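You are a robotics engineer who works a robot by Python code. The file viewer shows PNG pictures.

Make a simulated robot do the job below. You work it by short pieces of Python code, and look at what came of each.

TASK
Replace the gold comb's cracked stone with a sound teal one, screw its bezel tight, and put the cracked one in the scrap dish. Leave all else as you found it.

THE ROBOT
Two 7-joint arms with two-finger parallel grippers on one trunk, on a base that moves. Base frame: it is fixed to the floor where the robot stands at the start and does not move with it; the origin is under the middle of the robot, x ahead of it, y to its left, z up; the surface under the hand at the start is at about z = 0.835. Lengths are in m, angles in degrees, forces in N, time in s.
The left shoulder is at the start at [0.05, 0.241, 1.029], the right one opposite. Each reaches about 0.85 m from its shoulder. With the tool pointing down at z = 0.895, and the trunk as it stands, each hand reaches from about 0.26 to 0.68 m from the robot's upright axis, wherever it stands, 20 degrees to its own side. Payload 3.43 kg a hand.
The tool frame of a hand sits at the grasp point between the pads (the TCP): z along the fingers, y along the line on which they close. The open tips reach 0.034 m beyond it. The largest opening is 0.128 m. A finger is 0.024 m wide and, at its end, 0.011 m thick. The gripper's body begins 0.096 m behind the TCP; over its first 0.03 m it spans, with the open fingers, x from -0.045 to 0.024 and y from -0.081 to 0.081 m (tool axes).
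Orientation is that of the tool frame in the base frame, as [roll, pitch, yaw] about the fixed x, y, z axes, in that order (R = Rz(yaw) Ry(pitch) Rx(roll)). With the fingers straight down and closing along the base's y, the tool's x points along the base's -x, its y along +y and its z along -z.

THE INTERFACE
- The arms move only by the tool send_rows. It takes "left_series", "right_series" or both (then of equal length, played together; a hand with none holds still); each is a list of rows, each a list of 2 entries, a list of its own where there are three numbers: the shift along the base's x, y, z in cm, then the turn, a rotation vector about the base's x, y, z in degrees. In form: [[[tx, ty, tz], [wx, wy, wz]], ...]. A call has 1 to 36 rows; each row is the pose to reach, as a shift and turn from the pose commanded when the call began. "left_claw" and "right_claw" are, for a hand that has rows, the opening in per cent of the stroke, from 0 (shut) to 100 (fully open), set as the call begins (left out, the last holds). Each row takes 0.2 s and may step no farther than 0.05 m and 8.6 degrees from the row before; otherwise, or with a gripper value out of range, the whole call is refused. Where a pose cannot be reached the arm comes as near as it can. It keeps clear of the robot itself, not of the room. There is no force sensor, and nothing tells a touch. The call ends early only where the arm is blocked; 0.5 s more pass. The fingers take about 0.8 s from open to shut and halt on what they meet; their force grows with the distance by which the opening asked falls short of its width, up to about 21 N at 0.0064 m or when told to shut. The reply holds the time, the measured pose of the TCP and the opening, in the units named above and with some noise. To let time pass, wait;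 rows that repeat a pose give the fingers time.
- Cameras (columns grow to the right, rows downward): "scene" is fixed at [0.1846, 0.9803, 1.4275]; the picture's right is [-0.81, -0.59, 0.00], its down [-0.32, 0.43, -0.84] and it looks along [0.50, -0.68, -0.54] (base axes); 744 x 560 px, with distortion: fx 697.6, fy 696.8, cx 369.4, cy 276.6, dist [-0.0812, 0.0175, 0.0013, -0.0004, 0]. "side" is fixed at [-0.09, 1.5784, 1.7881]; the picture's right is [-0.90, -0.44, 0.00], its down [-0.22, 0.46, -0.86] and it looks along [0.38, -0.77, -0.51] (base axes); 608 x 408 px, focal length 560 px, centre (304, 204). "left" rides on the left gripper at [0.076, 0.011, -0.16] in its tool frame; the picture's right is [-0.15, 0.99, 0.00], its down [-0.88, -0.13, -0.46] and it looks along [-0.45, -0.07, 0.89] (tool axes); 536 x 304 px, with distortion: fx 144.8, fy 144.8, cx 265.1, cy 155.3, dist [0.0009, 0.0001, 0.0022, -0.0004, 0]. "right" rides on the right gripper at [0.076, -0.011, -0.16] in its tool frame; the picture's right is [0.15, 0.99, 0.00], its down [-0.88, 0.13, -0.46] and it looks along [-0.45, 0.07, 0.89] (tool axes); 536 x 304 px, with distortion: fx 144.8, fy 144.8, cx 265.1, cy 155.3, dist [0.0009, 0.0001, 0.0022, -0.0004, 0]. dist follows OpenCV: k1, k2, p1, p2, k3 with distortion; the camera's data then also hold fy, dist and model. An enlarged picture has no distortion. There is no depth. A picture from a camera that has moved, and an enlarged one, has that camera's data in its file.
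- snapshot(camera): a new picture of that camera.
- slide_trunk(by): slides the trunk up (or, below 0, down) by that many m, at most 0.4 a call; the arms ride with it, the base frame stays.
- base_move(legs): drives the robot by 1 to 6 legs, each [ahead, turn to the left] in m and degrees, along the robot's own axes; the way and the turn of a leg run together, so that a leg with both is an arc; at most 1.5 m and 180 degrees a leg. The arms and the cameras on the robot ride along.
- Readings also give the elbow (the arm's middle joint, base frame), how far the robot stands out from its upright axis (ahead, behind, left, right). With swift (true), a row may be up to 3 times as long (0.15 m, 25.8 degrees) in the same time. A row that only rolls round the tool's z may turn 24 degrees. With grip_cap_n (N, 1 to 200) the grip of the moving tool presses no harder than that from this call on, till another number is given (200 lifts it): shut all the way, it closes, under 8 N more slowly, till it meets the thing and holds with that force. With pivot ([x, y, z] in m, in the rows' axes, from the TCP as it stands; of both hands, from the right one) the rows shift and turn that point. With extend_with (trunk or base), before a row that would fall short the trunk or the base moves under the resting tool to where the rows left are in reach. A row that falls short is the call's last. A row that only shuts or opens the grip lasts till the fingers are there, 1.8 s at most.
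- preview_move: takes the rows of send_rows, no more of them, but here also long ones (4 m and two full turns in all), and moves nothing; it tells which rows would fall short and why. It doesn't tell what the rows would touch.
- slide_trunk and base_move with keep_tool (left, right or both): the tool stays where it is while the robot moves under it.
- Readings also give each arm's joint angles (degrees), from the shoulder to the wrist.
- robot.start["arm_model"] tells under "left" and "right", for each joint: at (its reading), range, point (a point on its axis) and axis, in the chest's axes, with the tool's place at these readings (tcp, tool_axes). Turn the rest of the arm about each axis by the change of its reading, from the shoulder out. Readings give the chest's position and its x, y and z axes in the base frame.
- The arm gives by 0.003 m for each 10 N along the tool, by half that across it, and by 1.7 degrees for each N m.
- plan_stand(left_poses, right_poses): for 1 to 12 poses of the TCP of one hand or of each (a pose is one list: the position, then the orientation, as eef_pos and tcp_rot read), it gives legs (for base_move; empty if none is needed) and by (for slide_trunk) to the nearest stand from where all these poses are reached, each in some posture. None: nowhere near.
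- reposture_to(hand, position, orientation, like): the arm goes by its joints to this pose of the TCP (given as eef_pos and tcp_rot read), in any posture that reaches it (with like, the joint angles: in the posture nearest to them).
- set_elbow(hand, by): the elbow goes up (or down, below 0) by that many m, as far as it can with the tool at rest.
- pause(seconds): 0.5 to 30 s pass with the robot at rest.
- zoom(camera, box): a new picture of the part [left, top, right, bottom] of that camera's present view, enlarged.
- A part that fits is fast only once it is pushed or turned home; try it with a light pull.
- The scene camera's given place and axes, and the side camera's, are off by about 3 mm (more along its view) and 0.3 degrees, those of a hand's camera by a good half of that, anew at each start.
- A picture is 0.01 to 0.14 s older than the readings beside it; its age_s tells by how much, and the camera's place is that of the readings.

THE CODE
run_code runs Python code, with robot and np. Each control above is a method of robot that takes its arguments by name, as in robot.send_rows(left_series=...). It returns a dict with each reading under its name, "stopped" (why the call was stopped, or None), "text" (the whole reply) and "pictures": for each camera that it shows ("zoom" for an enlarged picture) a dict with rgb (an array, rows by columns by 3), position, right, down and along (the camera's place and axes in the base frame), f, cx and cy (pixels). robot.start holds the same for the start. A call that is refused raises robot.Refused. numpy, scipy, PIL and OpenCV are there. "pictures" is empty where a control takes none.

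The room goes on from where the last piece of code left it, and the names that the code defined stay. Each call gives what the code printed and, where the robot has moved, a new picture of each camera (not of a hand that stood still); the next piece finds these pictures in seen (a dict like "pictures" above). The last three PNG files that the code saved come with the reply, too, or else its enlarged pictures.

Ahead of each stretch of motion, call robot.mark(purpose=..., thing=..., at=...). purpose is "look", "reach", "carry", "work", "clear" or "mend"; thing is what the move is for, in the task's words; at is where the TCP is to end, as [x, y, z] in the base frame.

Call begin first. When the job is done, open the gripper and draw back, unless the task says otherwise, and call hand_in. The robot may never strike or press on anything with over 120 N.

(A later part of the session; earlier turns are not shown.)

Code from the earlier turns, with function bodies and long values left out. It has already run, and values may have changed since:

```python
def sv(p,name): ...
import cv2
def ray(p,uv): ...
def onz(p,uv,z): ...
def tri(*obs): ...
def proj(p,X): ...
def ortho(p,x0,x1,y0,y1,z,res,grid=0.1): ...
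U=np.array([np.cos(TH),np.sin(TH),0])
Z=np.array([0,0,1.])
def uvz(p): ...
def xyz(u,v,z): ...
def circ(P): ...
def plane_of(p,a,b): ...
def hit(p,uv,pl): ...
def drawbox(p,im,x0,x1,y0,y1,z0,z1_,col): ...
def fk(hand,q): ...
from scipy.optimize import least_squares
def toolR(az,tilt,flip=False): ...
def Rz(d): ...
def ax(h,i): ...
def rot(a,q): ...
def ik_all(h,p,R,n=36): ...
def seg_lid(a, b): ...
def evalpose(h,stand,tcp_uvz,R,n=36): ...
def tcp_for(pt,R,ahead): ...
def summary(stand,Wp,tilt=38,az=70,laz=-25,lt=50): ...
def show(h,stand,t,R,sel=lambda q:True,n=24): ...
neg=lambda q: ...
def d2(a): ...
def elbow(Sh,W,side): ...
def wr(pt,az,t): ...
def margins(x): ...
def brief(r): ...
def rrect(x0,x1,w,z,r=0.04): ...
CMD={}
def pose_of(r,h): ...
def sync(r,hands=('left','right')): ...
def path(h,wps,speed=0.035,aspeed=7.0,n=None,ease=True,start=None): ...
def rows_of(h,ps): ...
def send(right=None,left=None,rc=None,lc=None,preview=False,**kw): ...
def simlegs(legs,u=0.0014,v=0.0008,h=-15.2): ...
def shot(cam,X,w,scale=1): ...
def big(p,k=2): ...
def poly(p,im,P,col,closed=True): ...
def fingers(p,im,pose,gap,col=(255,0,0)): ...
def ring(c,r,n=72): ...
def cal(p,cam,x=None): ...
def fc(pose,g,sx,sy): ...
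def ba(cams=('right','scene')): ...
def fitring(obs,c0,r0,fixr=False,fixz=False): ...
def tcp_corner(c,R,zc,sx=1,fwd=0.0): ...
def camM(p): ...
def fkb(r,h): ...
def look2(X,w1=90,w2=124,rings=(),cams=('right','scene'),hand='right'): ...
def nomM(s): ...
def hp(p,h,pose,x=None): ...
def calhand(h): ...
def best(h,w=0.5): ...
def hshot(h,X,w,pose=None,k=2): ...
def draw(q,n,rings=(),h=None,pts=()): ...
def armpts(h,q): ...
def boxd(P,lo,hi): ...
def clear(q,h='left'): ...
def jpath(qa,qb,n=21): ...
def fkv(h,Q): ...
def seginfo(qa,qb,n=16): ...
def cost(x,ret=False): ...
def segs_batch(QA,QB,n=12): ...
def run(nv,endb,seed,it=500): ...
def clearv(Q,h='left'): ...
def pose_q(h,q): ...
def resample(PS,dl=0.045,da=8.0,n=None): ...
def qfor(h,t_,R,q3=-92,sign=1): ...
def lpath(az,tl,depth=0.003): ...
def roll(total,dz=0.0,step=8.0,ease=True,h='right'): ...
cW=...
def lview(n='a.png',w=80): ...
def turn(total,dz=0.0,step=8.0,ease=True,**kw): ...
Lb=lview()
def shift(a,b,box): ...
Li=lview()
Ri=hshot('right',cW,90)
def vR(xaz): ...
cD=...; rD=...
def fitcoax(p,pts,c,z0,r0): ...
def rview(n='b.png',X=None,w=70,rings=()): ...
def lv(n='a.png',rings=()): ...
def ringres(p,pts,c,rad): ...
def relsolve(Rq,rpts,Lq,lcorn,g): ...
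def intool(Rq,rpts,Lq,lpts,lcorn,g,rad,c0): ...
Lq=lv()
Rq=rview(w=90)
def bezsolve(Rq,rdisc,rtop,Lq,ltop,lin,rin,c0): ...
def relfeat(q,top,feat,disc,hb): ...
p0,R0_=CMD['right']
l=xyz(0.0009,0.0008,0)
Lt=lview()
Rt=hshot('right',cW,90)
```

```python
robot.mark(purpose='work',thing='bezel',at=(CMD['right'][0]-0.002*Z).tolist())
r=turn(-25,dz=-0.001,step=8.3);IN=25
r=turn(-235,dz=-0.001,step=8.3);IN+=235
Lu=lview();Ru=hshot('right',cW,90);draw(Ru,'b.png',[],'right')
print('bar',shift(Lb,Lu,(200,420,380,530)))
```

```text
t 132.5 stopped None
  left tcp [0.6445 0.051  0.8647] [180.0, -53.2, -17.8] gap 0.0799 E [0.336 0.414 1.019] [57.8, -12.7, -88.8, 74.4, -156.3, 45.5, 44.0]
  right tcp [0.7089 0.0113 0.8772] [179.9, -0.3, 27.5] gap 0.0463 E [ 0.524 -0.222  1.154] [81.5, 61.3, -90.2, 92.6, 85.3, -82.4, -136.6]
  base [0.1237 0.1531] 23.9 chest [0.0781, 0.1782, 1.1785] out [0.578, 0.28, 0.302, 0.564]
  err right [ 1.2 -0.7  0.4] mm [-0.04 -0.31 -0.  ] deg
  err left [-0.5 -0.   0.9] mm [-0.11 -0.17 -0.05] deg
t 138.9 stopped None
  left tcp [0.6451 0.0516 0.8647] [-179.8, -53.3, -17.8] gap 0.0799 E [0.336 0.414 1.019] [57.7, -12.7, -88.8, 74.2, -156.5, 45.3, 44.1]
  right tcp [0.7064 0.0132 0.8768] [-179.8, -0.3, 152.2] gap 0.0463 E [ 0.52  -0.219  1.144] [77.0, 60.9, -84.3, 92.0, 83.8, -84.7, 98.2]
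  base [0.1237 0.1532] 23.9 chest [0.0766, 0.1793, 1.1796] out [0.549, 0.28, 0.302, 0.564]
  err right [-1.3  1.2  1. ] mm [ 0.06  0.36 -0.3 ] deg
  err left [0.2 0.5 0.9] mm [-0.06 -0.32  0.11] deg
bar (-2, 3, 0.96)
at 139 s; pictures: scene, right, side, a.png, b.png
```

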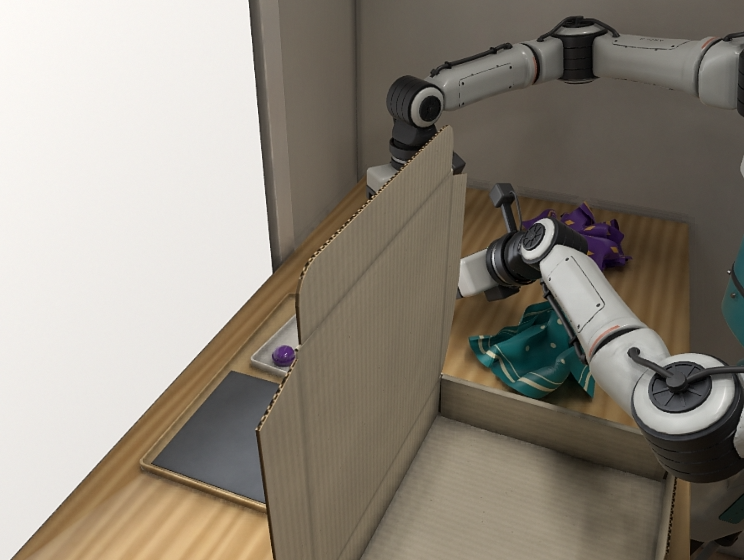

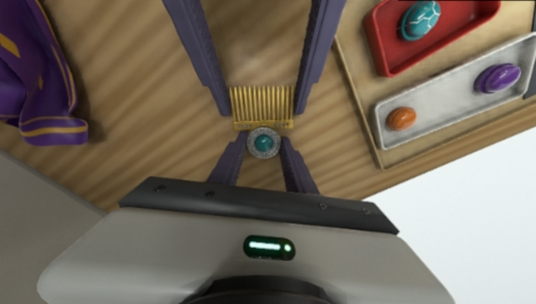

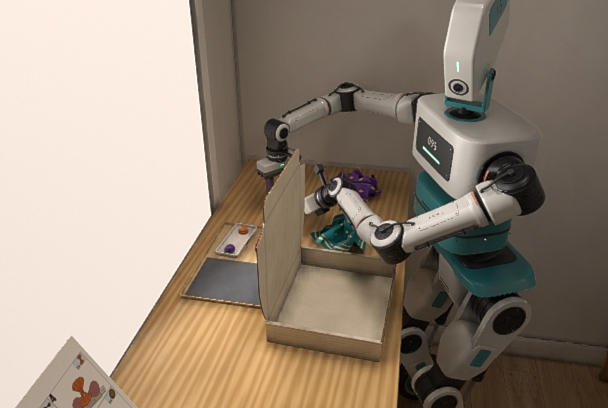

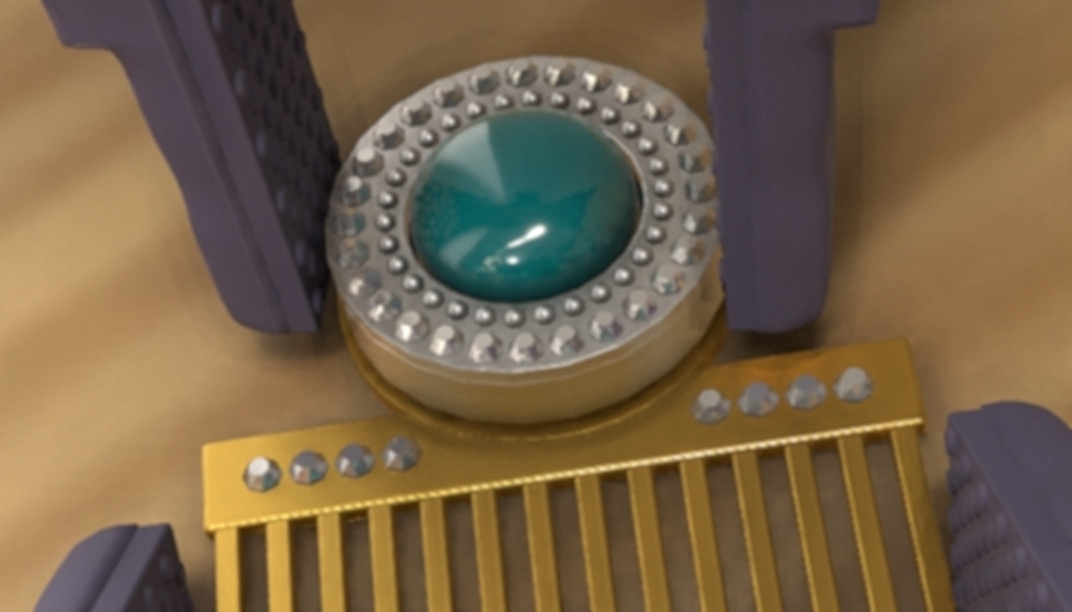

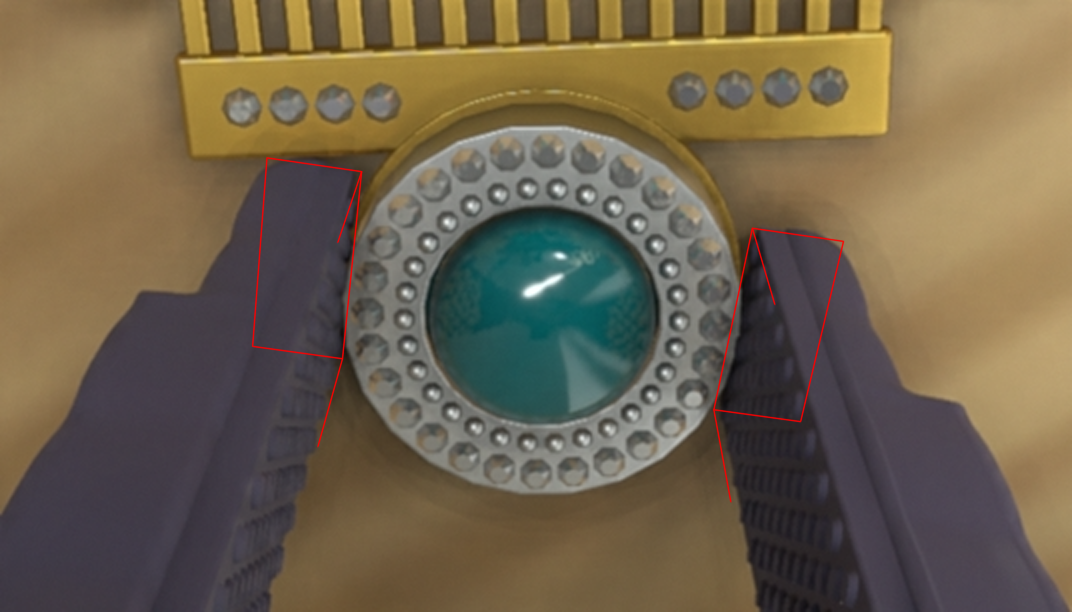

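```python
r=turn(-64,dz=-0.0002,step=8.3);IN+=64
p0,R0_=CMD['right']
r=send(right=[(p0+xyz(-0.0007,0,0.0006),R0_)],rc=44)
Lv0=lview('c.png')
r=turn(324,step=23.5)
r=send(right=[CMD['right']],rc=0)
Rv0=hshot('right',cW,90);draw(Rv0,'c.png',[],'right')
r=turn(-255,dz=-0.0013,step=8.3);IN+=255
Lv=lview();Rv1=hshot('right',cW,90);draw(Rv1,'b.png',[],'right');print(IN)
```

```text
t 141.0 stopped None
  left tcp [0.6452 0.0513 0.8647] [-179.9, -53.4, -17.8] gap 0.0799 E [0.337 0.413 1.019] [57.9, -12.7, -88.7, 74.4, -156.3, 45.5, 44.0]
  right tcp [0.7083 0.0117 0.8763] [-179.9, -0.1, 88.4] gap 0.0463 E [ 0.518 -0.222  1.14 ] [76.3, 61.0, -83.0, 92.1, 83.3, -85.1, 162.0]
  base [0.1237 0.1532] 23.9 chest [0.0756, 0.1783, 1.1773] out [0.544, 0.28, 0.302, 0.565]
  err right [ 0.6 -0.3  0.7] mm [ 0.12  0.07 -0.1 ] deg
  err left [0.2 0.2 0.9] mm [-0.17 -0.37  0.03] deg
t 141.7 stopped None
  left tcp [0.6451 0.0513 0.8646] [-180.0, -53.4, -17.8] gap 0.0799 E [0.337 0.413 1.019] [57.8, -12.7, -88.7, 74.5, -156.4, 45.5, 44.1]
  right tcp [0.7067 0.0118 0.8774] [-179.9, -0.1, 88.4] gap 0.0564 E [ 0.52  -0.221  1.14 ] [76.2, 61.2, -83.0, 92.5, 83.3, -85.1, 162.2]
  base [0.1237 0.1532] 23.9 chest [0.0757, 0.1782, 1.1772] out [0.543, 0.28, 0.302, 0.566]
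  err right [-0.3 -0.2  1.2] mm [ 0.12  0.07 -0.1 ] deg
t 145.1 stopped None
  left tcp [0.6449 0.0511 0.8646] [179.9, -53.3, -17.8] gap 0.0799 E [0.332 0.413 1.019] [57.4, -12.8, -88.9, 74.0, -156.8, 45.1, 44.2]
  right tcp [0.7074 0.0131 0.8774] [179.6, -0.1, 52.8] gap 0.0564 E [ 0.522 -0.222  1.154] [80.4, 61.1, -89.4, 92.7, 84.6, -82.4, -161.4]
  base [0.1237 0.1532] 23.9 chest [0.0769, 0.1777, 1.1823] out [0.575, 0.28, 0.302, 0.564]
  err right [0.4 1.1 1.2] mm [-0.26 -0.32  0.3 ] deg
  err left [-0.1  0.1  0.8] mm [-0.21 -0.22 -0.13] deg
t 146.2 stopped None
  left tcp [0.6447 0.0512 0.8646] [179.9, -53.3, -17.7] gap 0.0799 E [0.332 0.413 1.019] [57.4, -12.7, -88.9, 74.1, -157.0, 45.2, 44.3]
  right tcp [0.708  0.0103 0.8771] [179.6, -0.3, 52.5] gap 0.0461 E [ 0.524 -0.222  1.155] [80.3, 61.4, -89.2, 92.7, 84.6, -82.3, -161.3]
  base [0.1237 0.1532] 23.9 chest [0.077, 0.1775, 1.1824] out [0.574, 0.28, 0.302, 0.565]
  err right [ 1.  -1.7  0.9] mm [-0.14 -0.48 -0.  ] deg
t 153.1 stopped None
  left tcp [0.6446 0.0512 0.8646] [179.9, -53.3, -17.8] gap 0.0799 E [0.337 0.414 1.019] [57.6, -12.7, -88.8, 74.3, -156.6, 45.5, 44.2]
  right tcp [0.7082 0.0123 0.877 ] [-179.9, 0.1, 157.3] gap 0.0461 E [ 0.522 -0.222  1.148] [78.1, 61.1, -86.0, 92.4, 83.9, -83.9, 93.5]
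  base [0.1237 0.1532] 23.9 chest [0.0761, 0.1781, 1.1796] out [0.547, 0.28, 0.302, 0.565]
  err right [1.2 0.3 2.1] mm [-0.14 -0.02 -0.2 ] deg
  err left [-0.4  0.2  0.8] mm [-0.21 -0.22 -0.13] deg
579
at 153 s; pictures: scene, right, side, c.png, a.png, b.png
```

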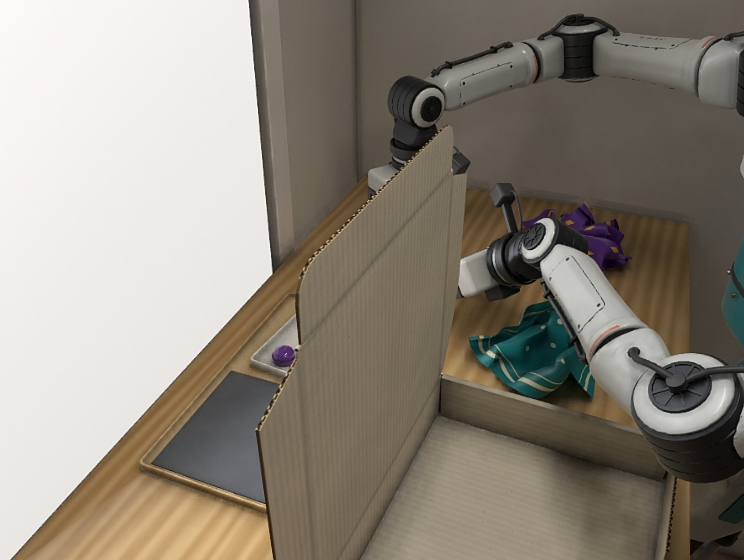

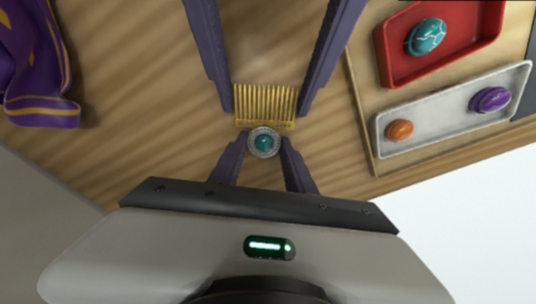

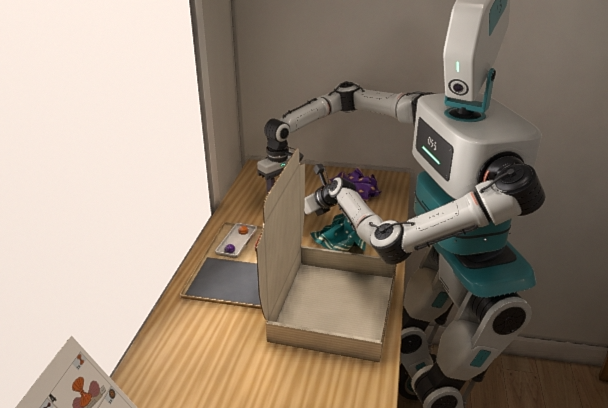

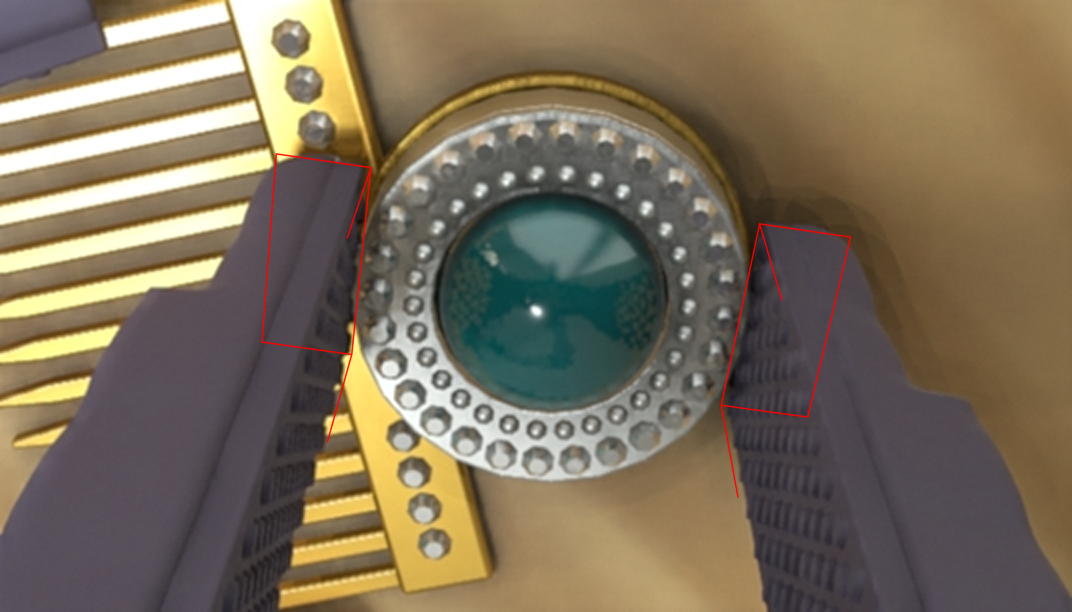

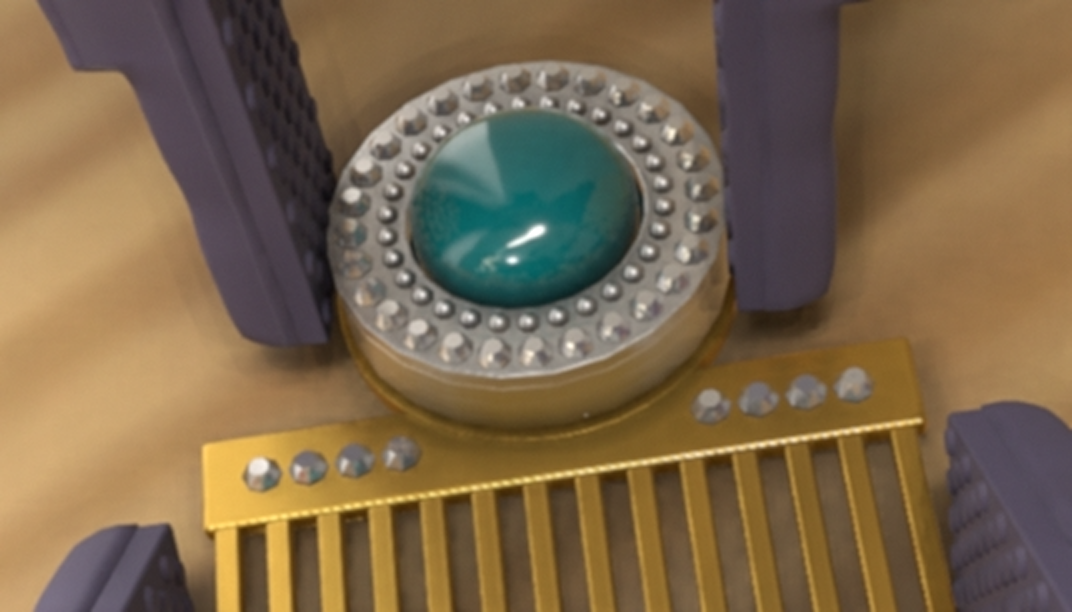

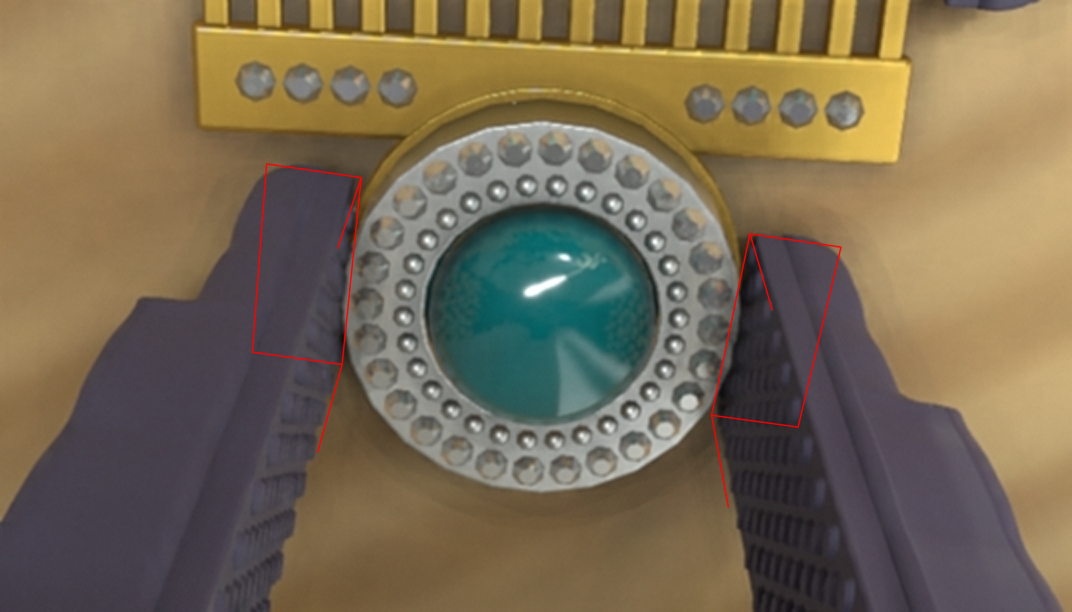

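```python
def phase(q,c,ex,N=None,r0=0.0190,r1=0.0215,arc=None):
    a=np.linspace(0,2*np.pi,1040,endpoint=False);ey=np.cross(Z,ex);G=cv2.cvtColor(q['rgb'],cv2.COLOR_RGB2GRAY).astype('f4')
    G=np.abs(G-cv2.GaussianBlur(G,(0,0),2.0));G=cv2.GaussianBlur(G,(0,0),3);prof=0
    for rad in np.linspace(r0,r1,5):
        uv=proj(q,c+rad*(np.cos(a)[:,None]*ex+np.sin(a)[:,None]*ey)).astype('f4');prof=prof+cv2.remap(G,uv[None,:,0].copy(),uv[None,:,1].copy(),cv2.INTER_LINEAR)[0]
    F=np.fft.rfft(prof-prof.mean());n=N or 20+np.abs(F[20:32]).argmax()
    return n,round(float((-np.degrees(np.angle(F[n]))/n)%(360/n)),2)
def rphase(q,x=-0.0005,h=0.0290):
    t_,R_=q['pose'];ex=R_[:,0]*[1,1,0];return phase(q,t_+R_@np.array([x,0,h]),ex/np.linalg.norm(ex),r0=0.0155,r1=0.0170)
print(rphase(Rv0),rphase(Rv1),'|',rphase(Rt),rphase(Ru))
r=turn(-69,dz=0.0003,step=7);IN+=69
Lv=lview();Rv2=hshot('right',cW,90);draw(Rv2,'b.png',[],'right');print(IN,rphase(Rv2))
```

```text
(np.int64(30), 2.16) (np.int64(30), 2.16) | (np.int64(29), 1.92) (np.int64(30), 2.01)
t 155.5 stopped None
  left tcp [0.6445 0.0512 0.8646] [179.9, -53.3, -17.7] gap 0.0799 E [0.333 0.414 1.02 ] [57.4, -12.7, -88.9, 74.0, -156.9, 45.2, 44.3]
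  right tcp [0.7084 0.0123 0.8768] [180.0, 0.1, 88.6] gap 0.0461 E [ 0.522 -0.222  1.144] [75.3, 60.9, -82.7, 92.2, 82.7, -84.9, 161.9]
  base [0.1237 0.1532] 23.9 chest [0.0766, 0.1793, 1.181] out [0.544, 0.28, 0.302, 0.565]
  err right [1.4 0.3 1.6] mm [-0.1   0.03  0.1 ] deg
  err left [-0.5  0.2  0.8] mm [-0.21 -0.22 -0.03] deg
648 (np.int64(30), 2.08)
at 156 s; pictures: scene, right, side, a.png, b.png
```

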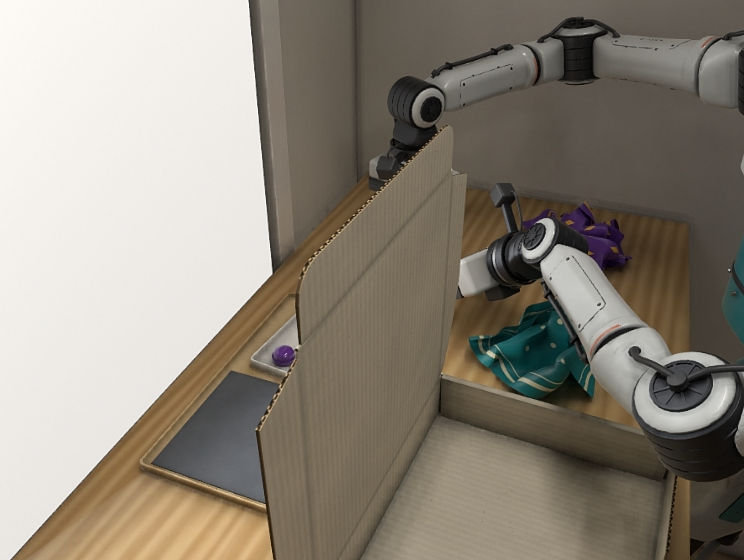

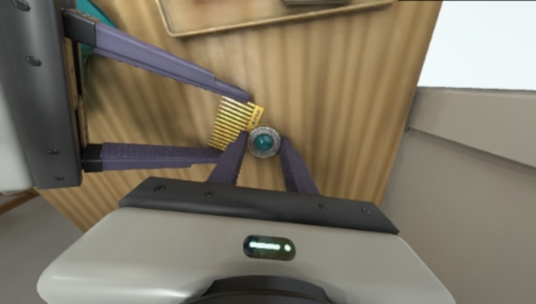

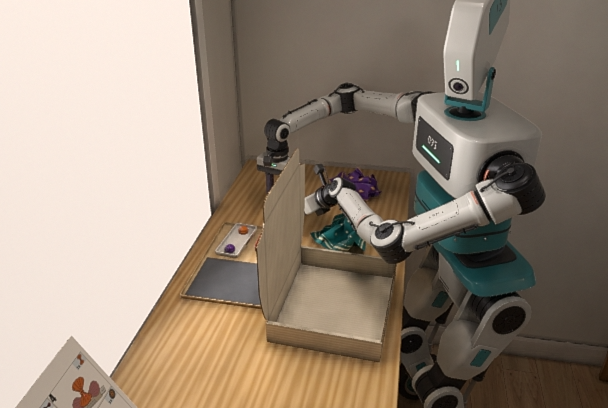

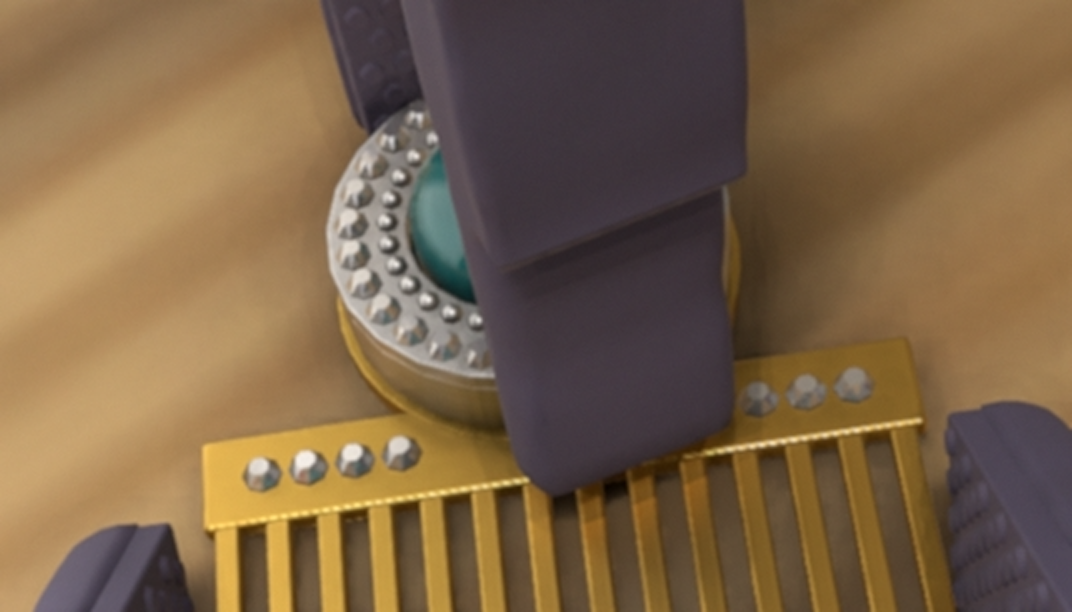

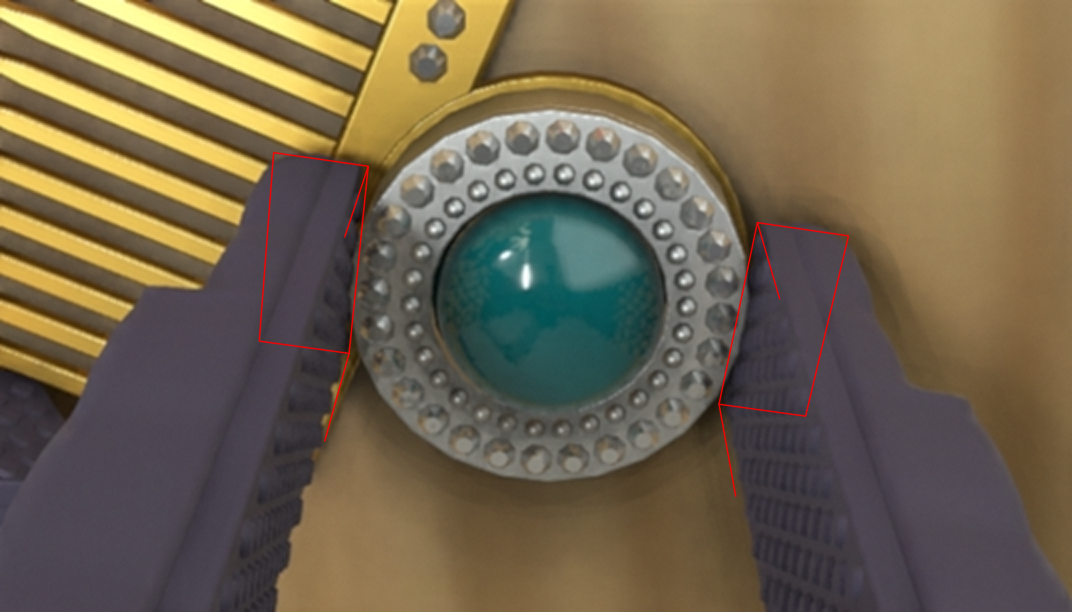

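```python
p0,R0_=CMD['right']
r=send(right=[(p0+xyz(0.0003,0,0.0003),R0_)],rc=44)
r=turn(160,step=23.5)
r=send(right=[CMD['right']],rc=0)
Rw0=hshot('right',cW,90);draw(Rw0,'c.png',[],'right');print(rphase(Rw0))
r=turn(-60,dz=-0.0003,step=7);IN+=60
Lv=lview();Rw1=hshot('right',cW,90);draw(Rw1,'b.png',[],'right');print(IN,rphase(Rw1))
```

```text
t 156.5 stopped None
  left tcp [0.6445 0.0512 0.8646] [179.9, -53.3, -17.8] gap 0.0799 E [0.333 0.414 1.02 ] [57.4, -12.7, -88.9, 74.0, -156.8, 45.1, 44.2]
  right tcp [0.7084 0.0129 0.8764] [180.0, 0.1, 88.6] gap 0.0561 E [ 0.524 -0.222  1.14 ] [75.4, 60.8, -82.6, 92.0, 82.6, -84.9, 161.9]
  base [0.1237 0.1532] 23.9 chest [0.0766, 0.1794, 1.181] out [0.544, 0.28, 0.302, 0.565]
  err right [1.1 0.9 0.9] mm [-0.1   0.03  0.1 ] deg
t 158.5 stopped None
  left tcp [0.6446 0.0512 0.8646] [180.0, -53.3, -17.8] gap 0.0799 E [0.338 0.412 1.018] [57.5, -12.7, -88.9, 74.1, -156.6, 45.2, 44.1]
  right tcp [0.7085 0.0131 0.8764] [179.9, -0.1, -111.4] gap 0.0561 E [ 0.52  -0.22   1.148] [78.5, 61.0, -86.8, 92.1, 84.3, -83.4, 2.1]
  base [0.1237 0.1532] 23.9 chest [0.0761, 0.1784, 1.1792] out [0.532, 0.28, 0.302, 0.564]
  err right [1.2 1.1 0.9] mm [-0.02  0.14  0.1 ] deg
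  err left [-0.4  0.2  0.8] mm [-0.16 -0.25 -0.05] deg
t 159.5 stopped None
  left tcp [0.6444 0.0512 0.8646] [180.0, -53.3, -17.8] gap 0.0799 E [0.338 0.412 1.018] [57.5, -12.7, -88.9, 74.2, -156.7, 45.2, 44.1]
  right tcp [0.7087 0.0128 0.8767] [-179.9, 0.1, -111.3] gap 0.0464 E [ 0.522 -0.221  1.15 ] [78.5, 61.0, -86.7, 92.2, 84.1, -83.4, 2.1]
  base [0.1237 0.1532] 23.9 chest [0.0761, 0.1784, 1.1792] out [0.532, 0.28, 0.302, 0.564]
  err right [1.4 0.8 1.2] mm [ 0.02 -0.14  0.2 ] deg
(np.int64(27), 4.62)
t 161.9 stopped None
  left tcp [0.6444 0.0512 0.8646] [180.0, -53.3, -17.8] gap 0.0799 E [0.335 0.416 1.021] [57.7, -12.6, -88.8, 74.4, -156.4, 45.4, 44.1]
  right tcp [0.7092 0.0124 0.8756] [-179.8, 0.2, -171.5] gap 0.0464 E [ 0.521 -0.222  1.146] [78.0, 61.2, -85.8, 92.4, 83.7, -84.0, 62.4]
  base [0.1237 0.1532] 23.9 chest [0.0762, 0.1787, 1.179] out [0.533, 0.28, 0.302, 0.565]
  err right [1.9 0.4 0.4] mm [-0.22 -0.17 -0.  ] deg
  err left [-0.6  0.1  0.8] mm [-0.16 -0.25 -0.05] deg
708 (np.int64(28), 10.7)
at 162 s; pictures: scene, right, side, c.png, a.png, b.png
```

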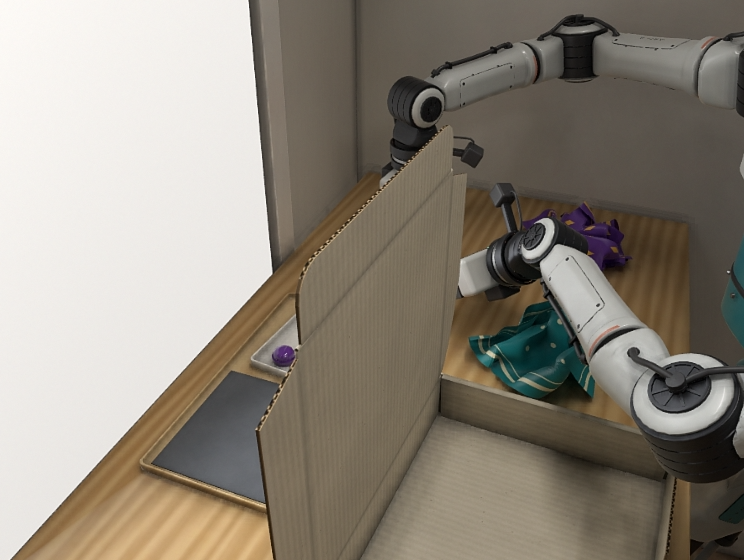

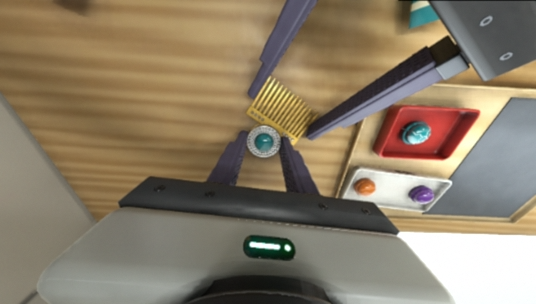

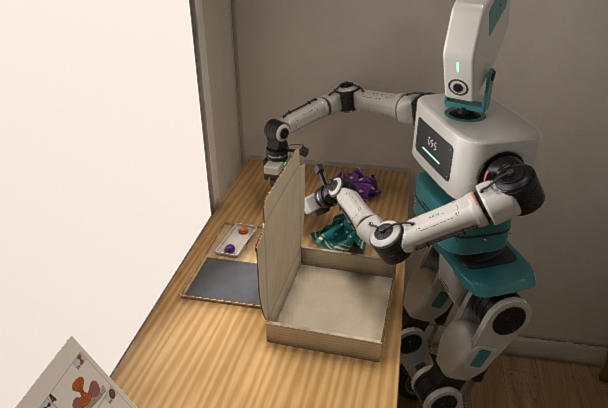

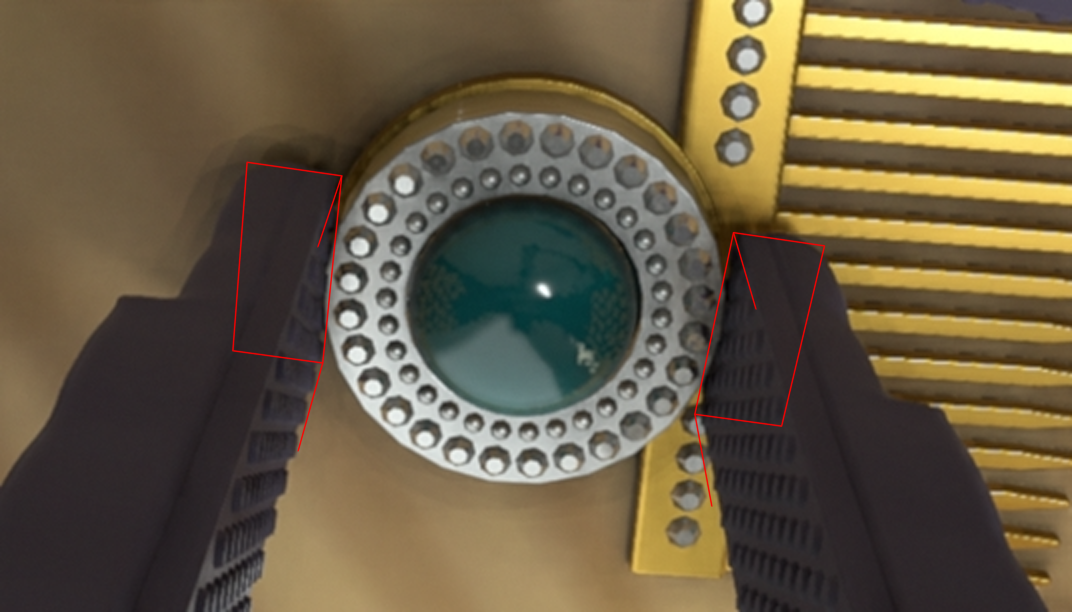

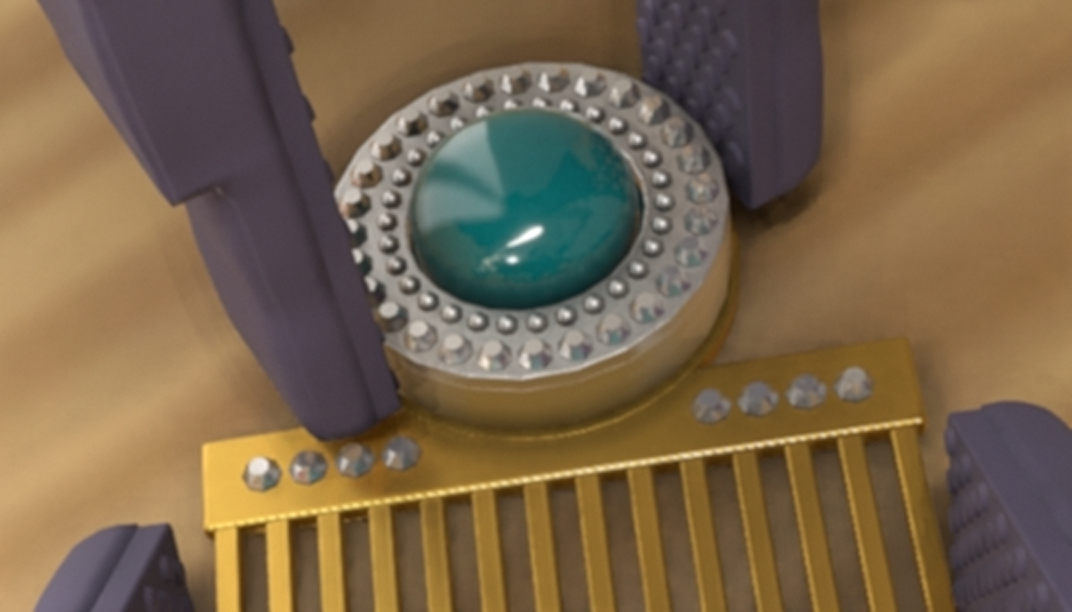

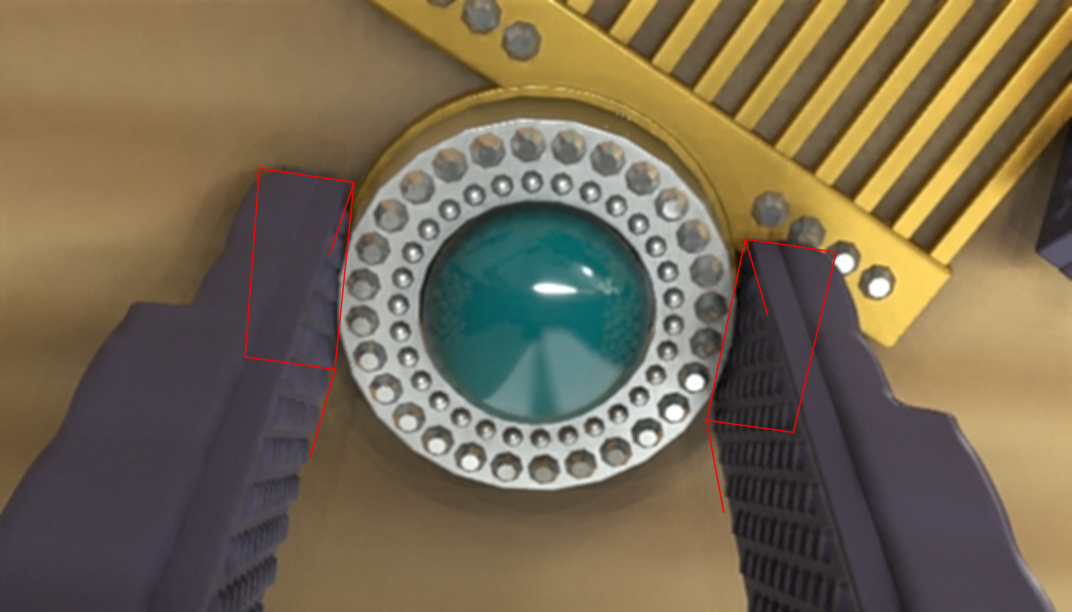

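```python
def rphase(q,x=-0.0005,h=0.0290):
    t_,R_=q['pose'];ex=R_[:,0]*[1,1,0];return phase(q,t_+R_@np.array([x,0,h]),ex/np.linalg.norm(ex),N=28,r0=0.0155,r1=0.0170)[1]
def lphase(q): return phase(q,cD+0.0115*Z,U,N=28,r0=0.0155,r1=0.0170)[1]
print([rphase(q) for q in (Rv0,Rv1,Rv2,Rw0,Rw1)],'left',lphase(Lv))
Lprev=Lv
r=turn(-20,step=5);IN+=20
Lv=lview();Rw2=hshot('right',cW,90);draw(Rw2,'b.png',[],'right');print(IN,rphase(Rw2),'left',lphase(Lv),shift(Lprev,Lv,(690,350,920,440)))
```

```text
[12.52, 1.73, 3.05, 10.68, 10.7] left 7.54
t 163.1 stopped None
  left tcp [0.6445 0.0512 0.8647] [-180.0, -53.2, -17.9] gap 0.0799 E [0.337 0.414 1.02 ] [57.9, -12.6, -88.8, 74.4, -156.0, 45.3, 43.8]
  right tcp [0.7068 0.0111 0.8761] [-179.8, -0.3, 169.0] gap 0.0465 E [ 0.522 -0.222  1.14 ] [77.0, 61.0, -84.4, 92.0, 83.8, -84.6, 81.4]
  base [0.1236 0.1532] 23.9 chest [0.0761, 0.1786, 1.179] out [0.544, 0.28, 0.302, 0.565]
  err right [-0.5 -0.9  0.9] mm [-0.04  0.36  0.5 ] deg
  err left [-0.5  0.2  0.9] mm [-0.11 -0.17 -0.15] deg
728 1.71 left 3.57 (0, 0, 0.97)
at 163 s; pictures: scene, right, side, a.png, b.png
```

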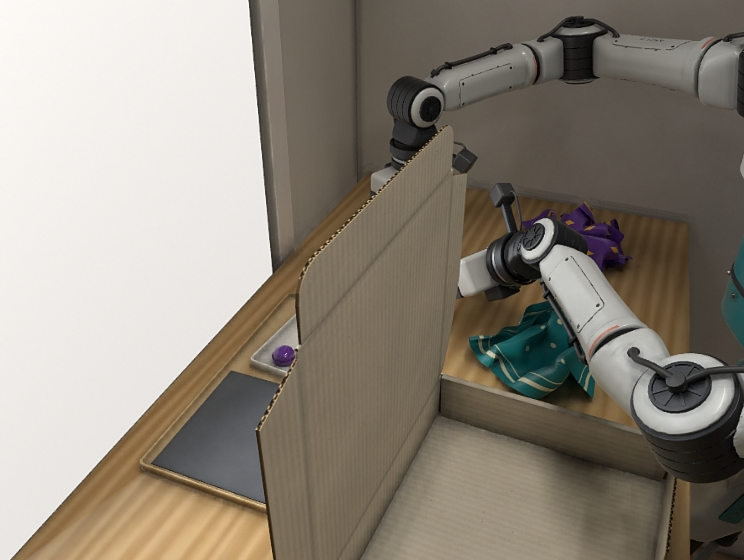

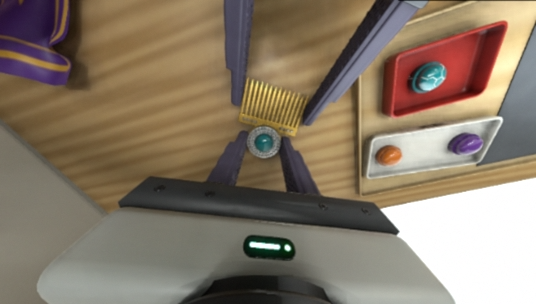

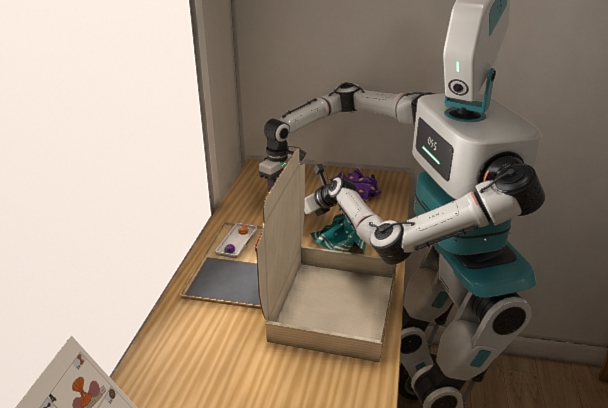

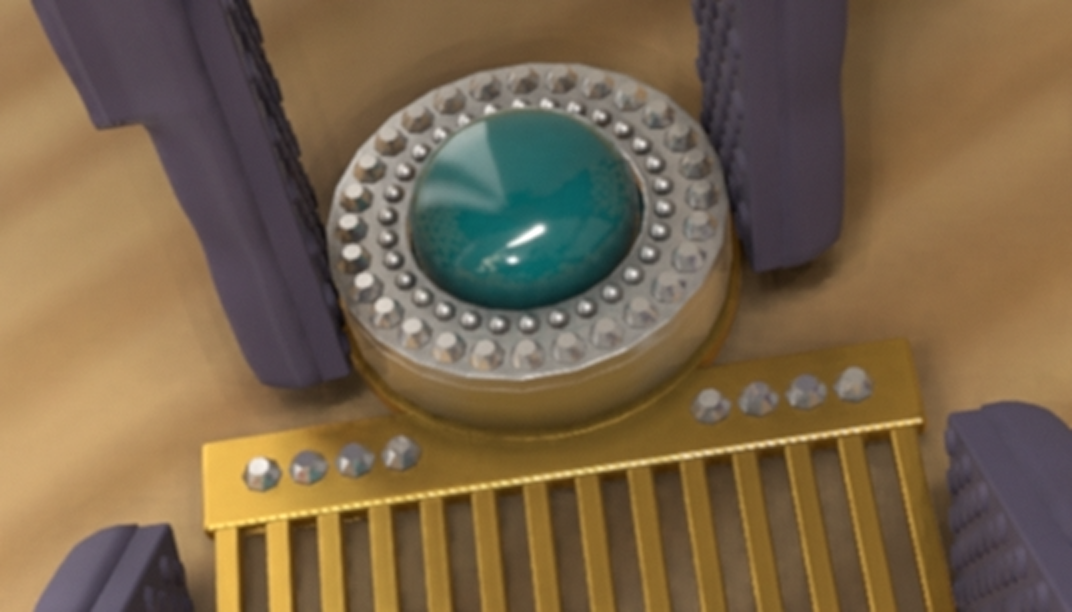

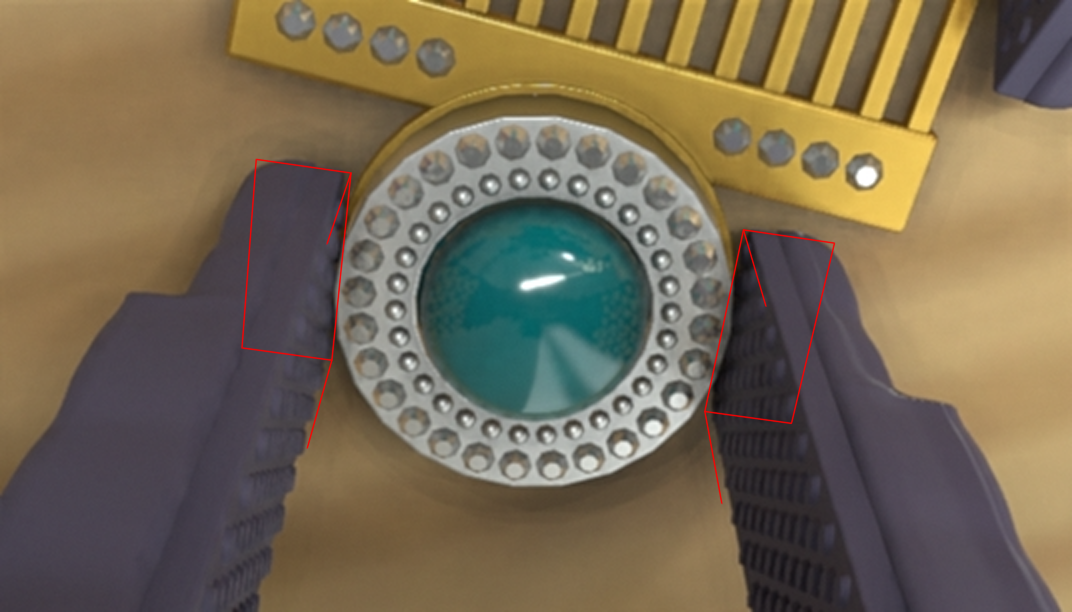

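```python
Lprev=Lv
r=turn(-10,step=3);IN+=10
Lv=lview();Rw3=hshot('right',cW,90);draw(Rw3,'b.png',[],'right');print(IN,rphase(Rw3),'left',lphase(Lv),'bar',shift(Lprev,Lv,(690,350,920,440)),'beads',shift(Lprev,Lv,(440,310,600,375)))
```

```text
t 164.4 stopped None
  left tcp [0.6445 0.0512 0.8647] [-180.0, -53.2, -18.0] gap 0.0799 E [0.337 0.415 1.018] [58.0, -12.5, -88.7, 74.5, -155.8, 45.3, 43.6]
  right tcp [0.7066 0.0112 0.8761] [-179.8, 0.1, 159.2] gap 0.046 E [ 0.523 -0.221  1.148] [78.6, 61.2, -86.4, 92.5, 84.0, -84.1, 91.7]
  base [0.1237 0.1532] 23.9 chest [0.077, 0.1779, 1.1772] out [0.547, 0.28, 0.302, 0.565]
  err right [-0.7 -0.8  0.9] mm [-0.22  0.04  0.7 ] deg
  err left [-0.5  0.2  0.9] mm [-0.11 -0.17 -0.25] deg
738 12.57 left 3.39 bar (0, 0, 0.99) beads (0, 0, 0.99)
at 164 s; pictures: scene, right, side, a.png, b.png
```

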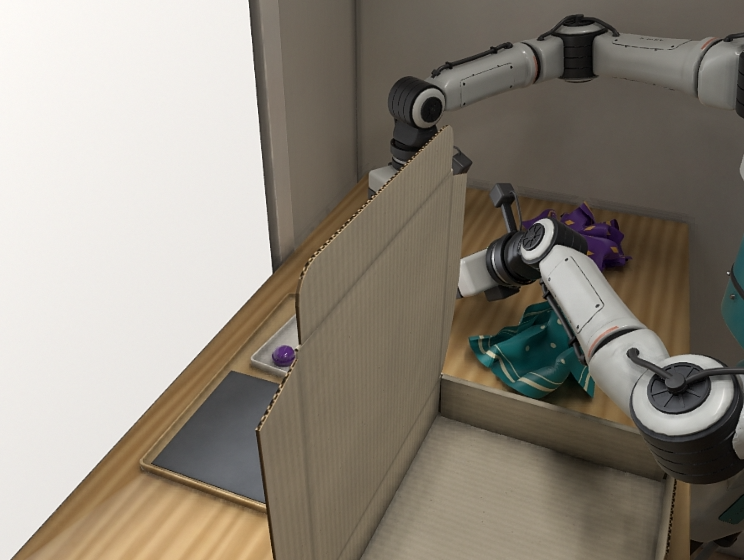

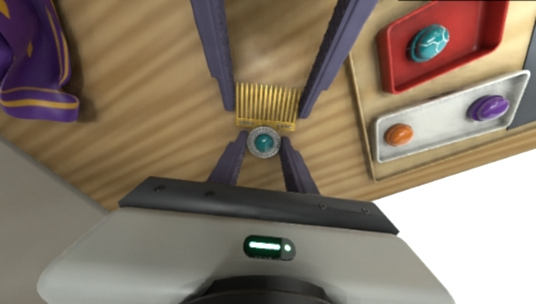

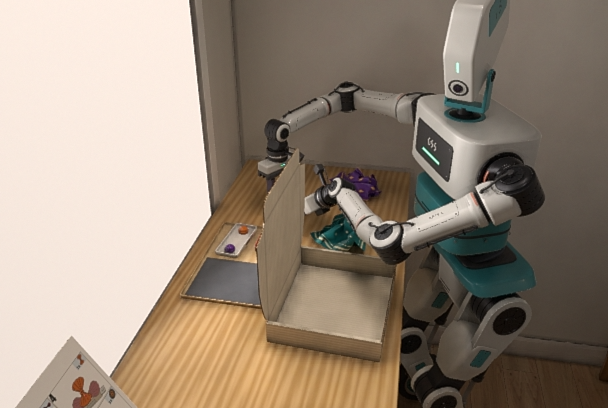

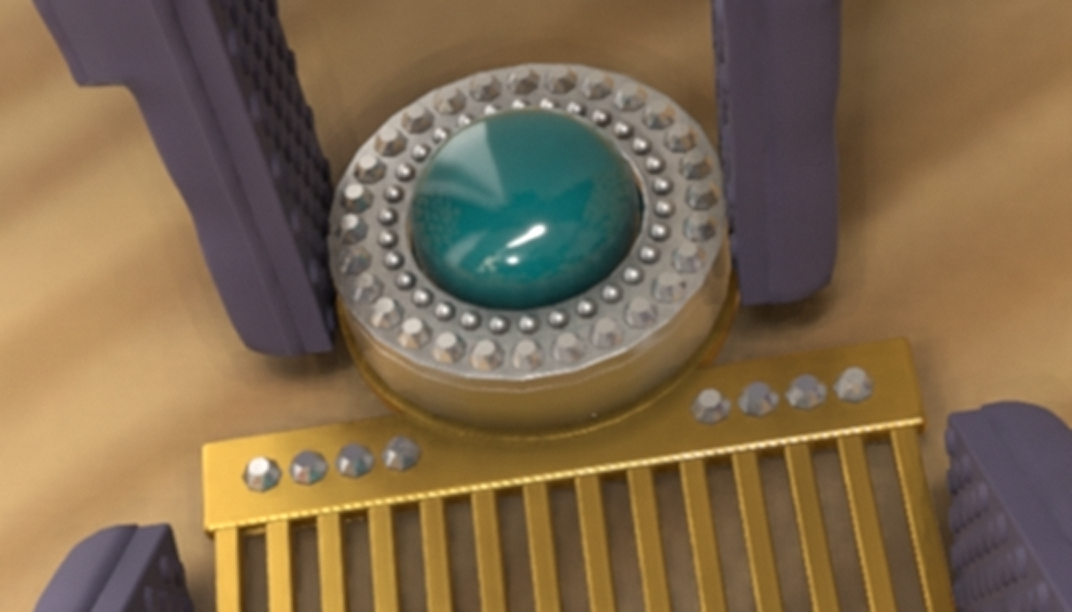

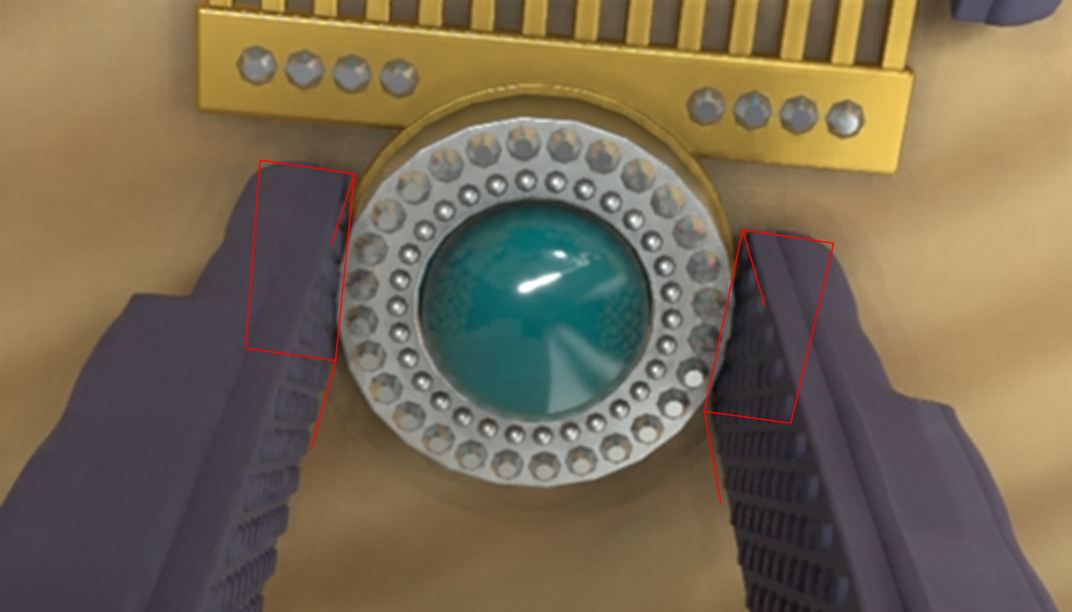

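```python
from PIL import Image
for c in ('scene','side'):
    p=robot.snapshot(camera=c)['pictures'][c]
    Image.fromarray(p['rgb']).resize((p['rgb'].shape[1]*2,p['rgb'].shape[0]*2),Image.LANCZOS).save(f'now_{c}.png')
```

```text
at 164 s; pictures: now_scene.png, now_side.png
```

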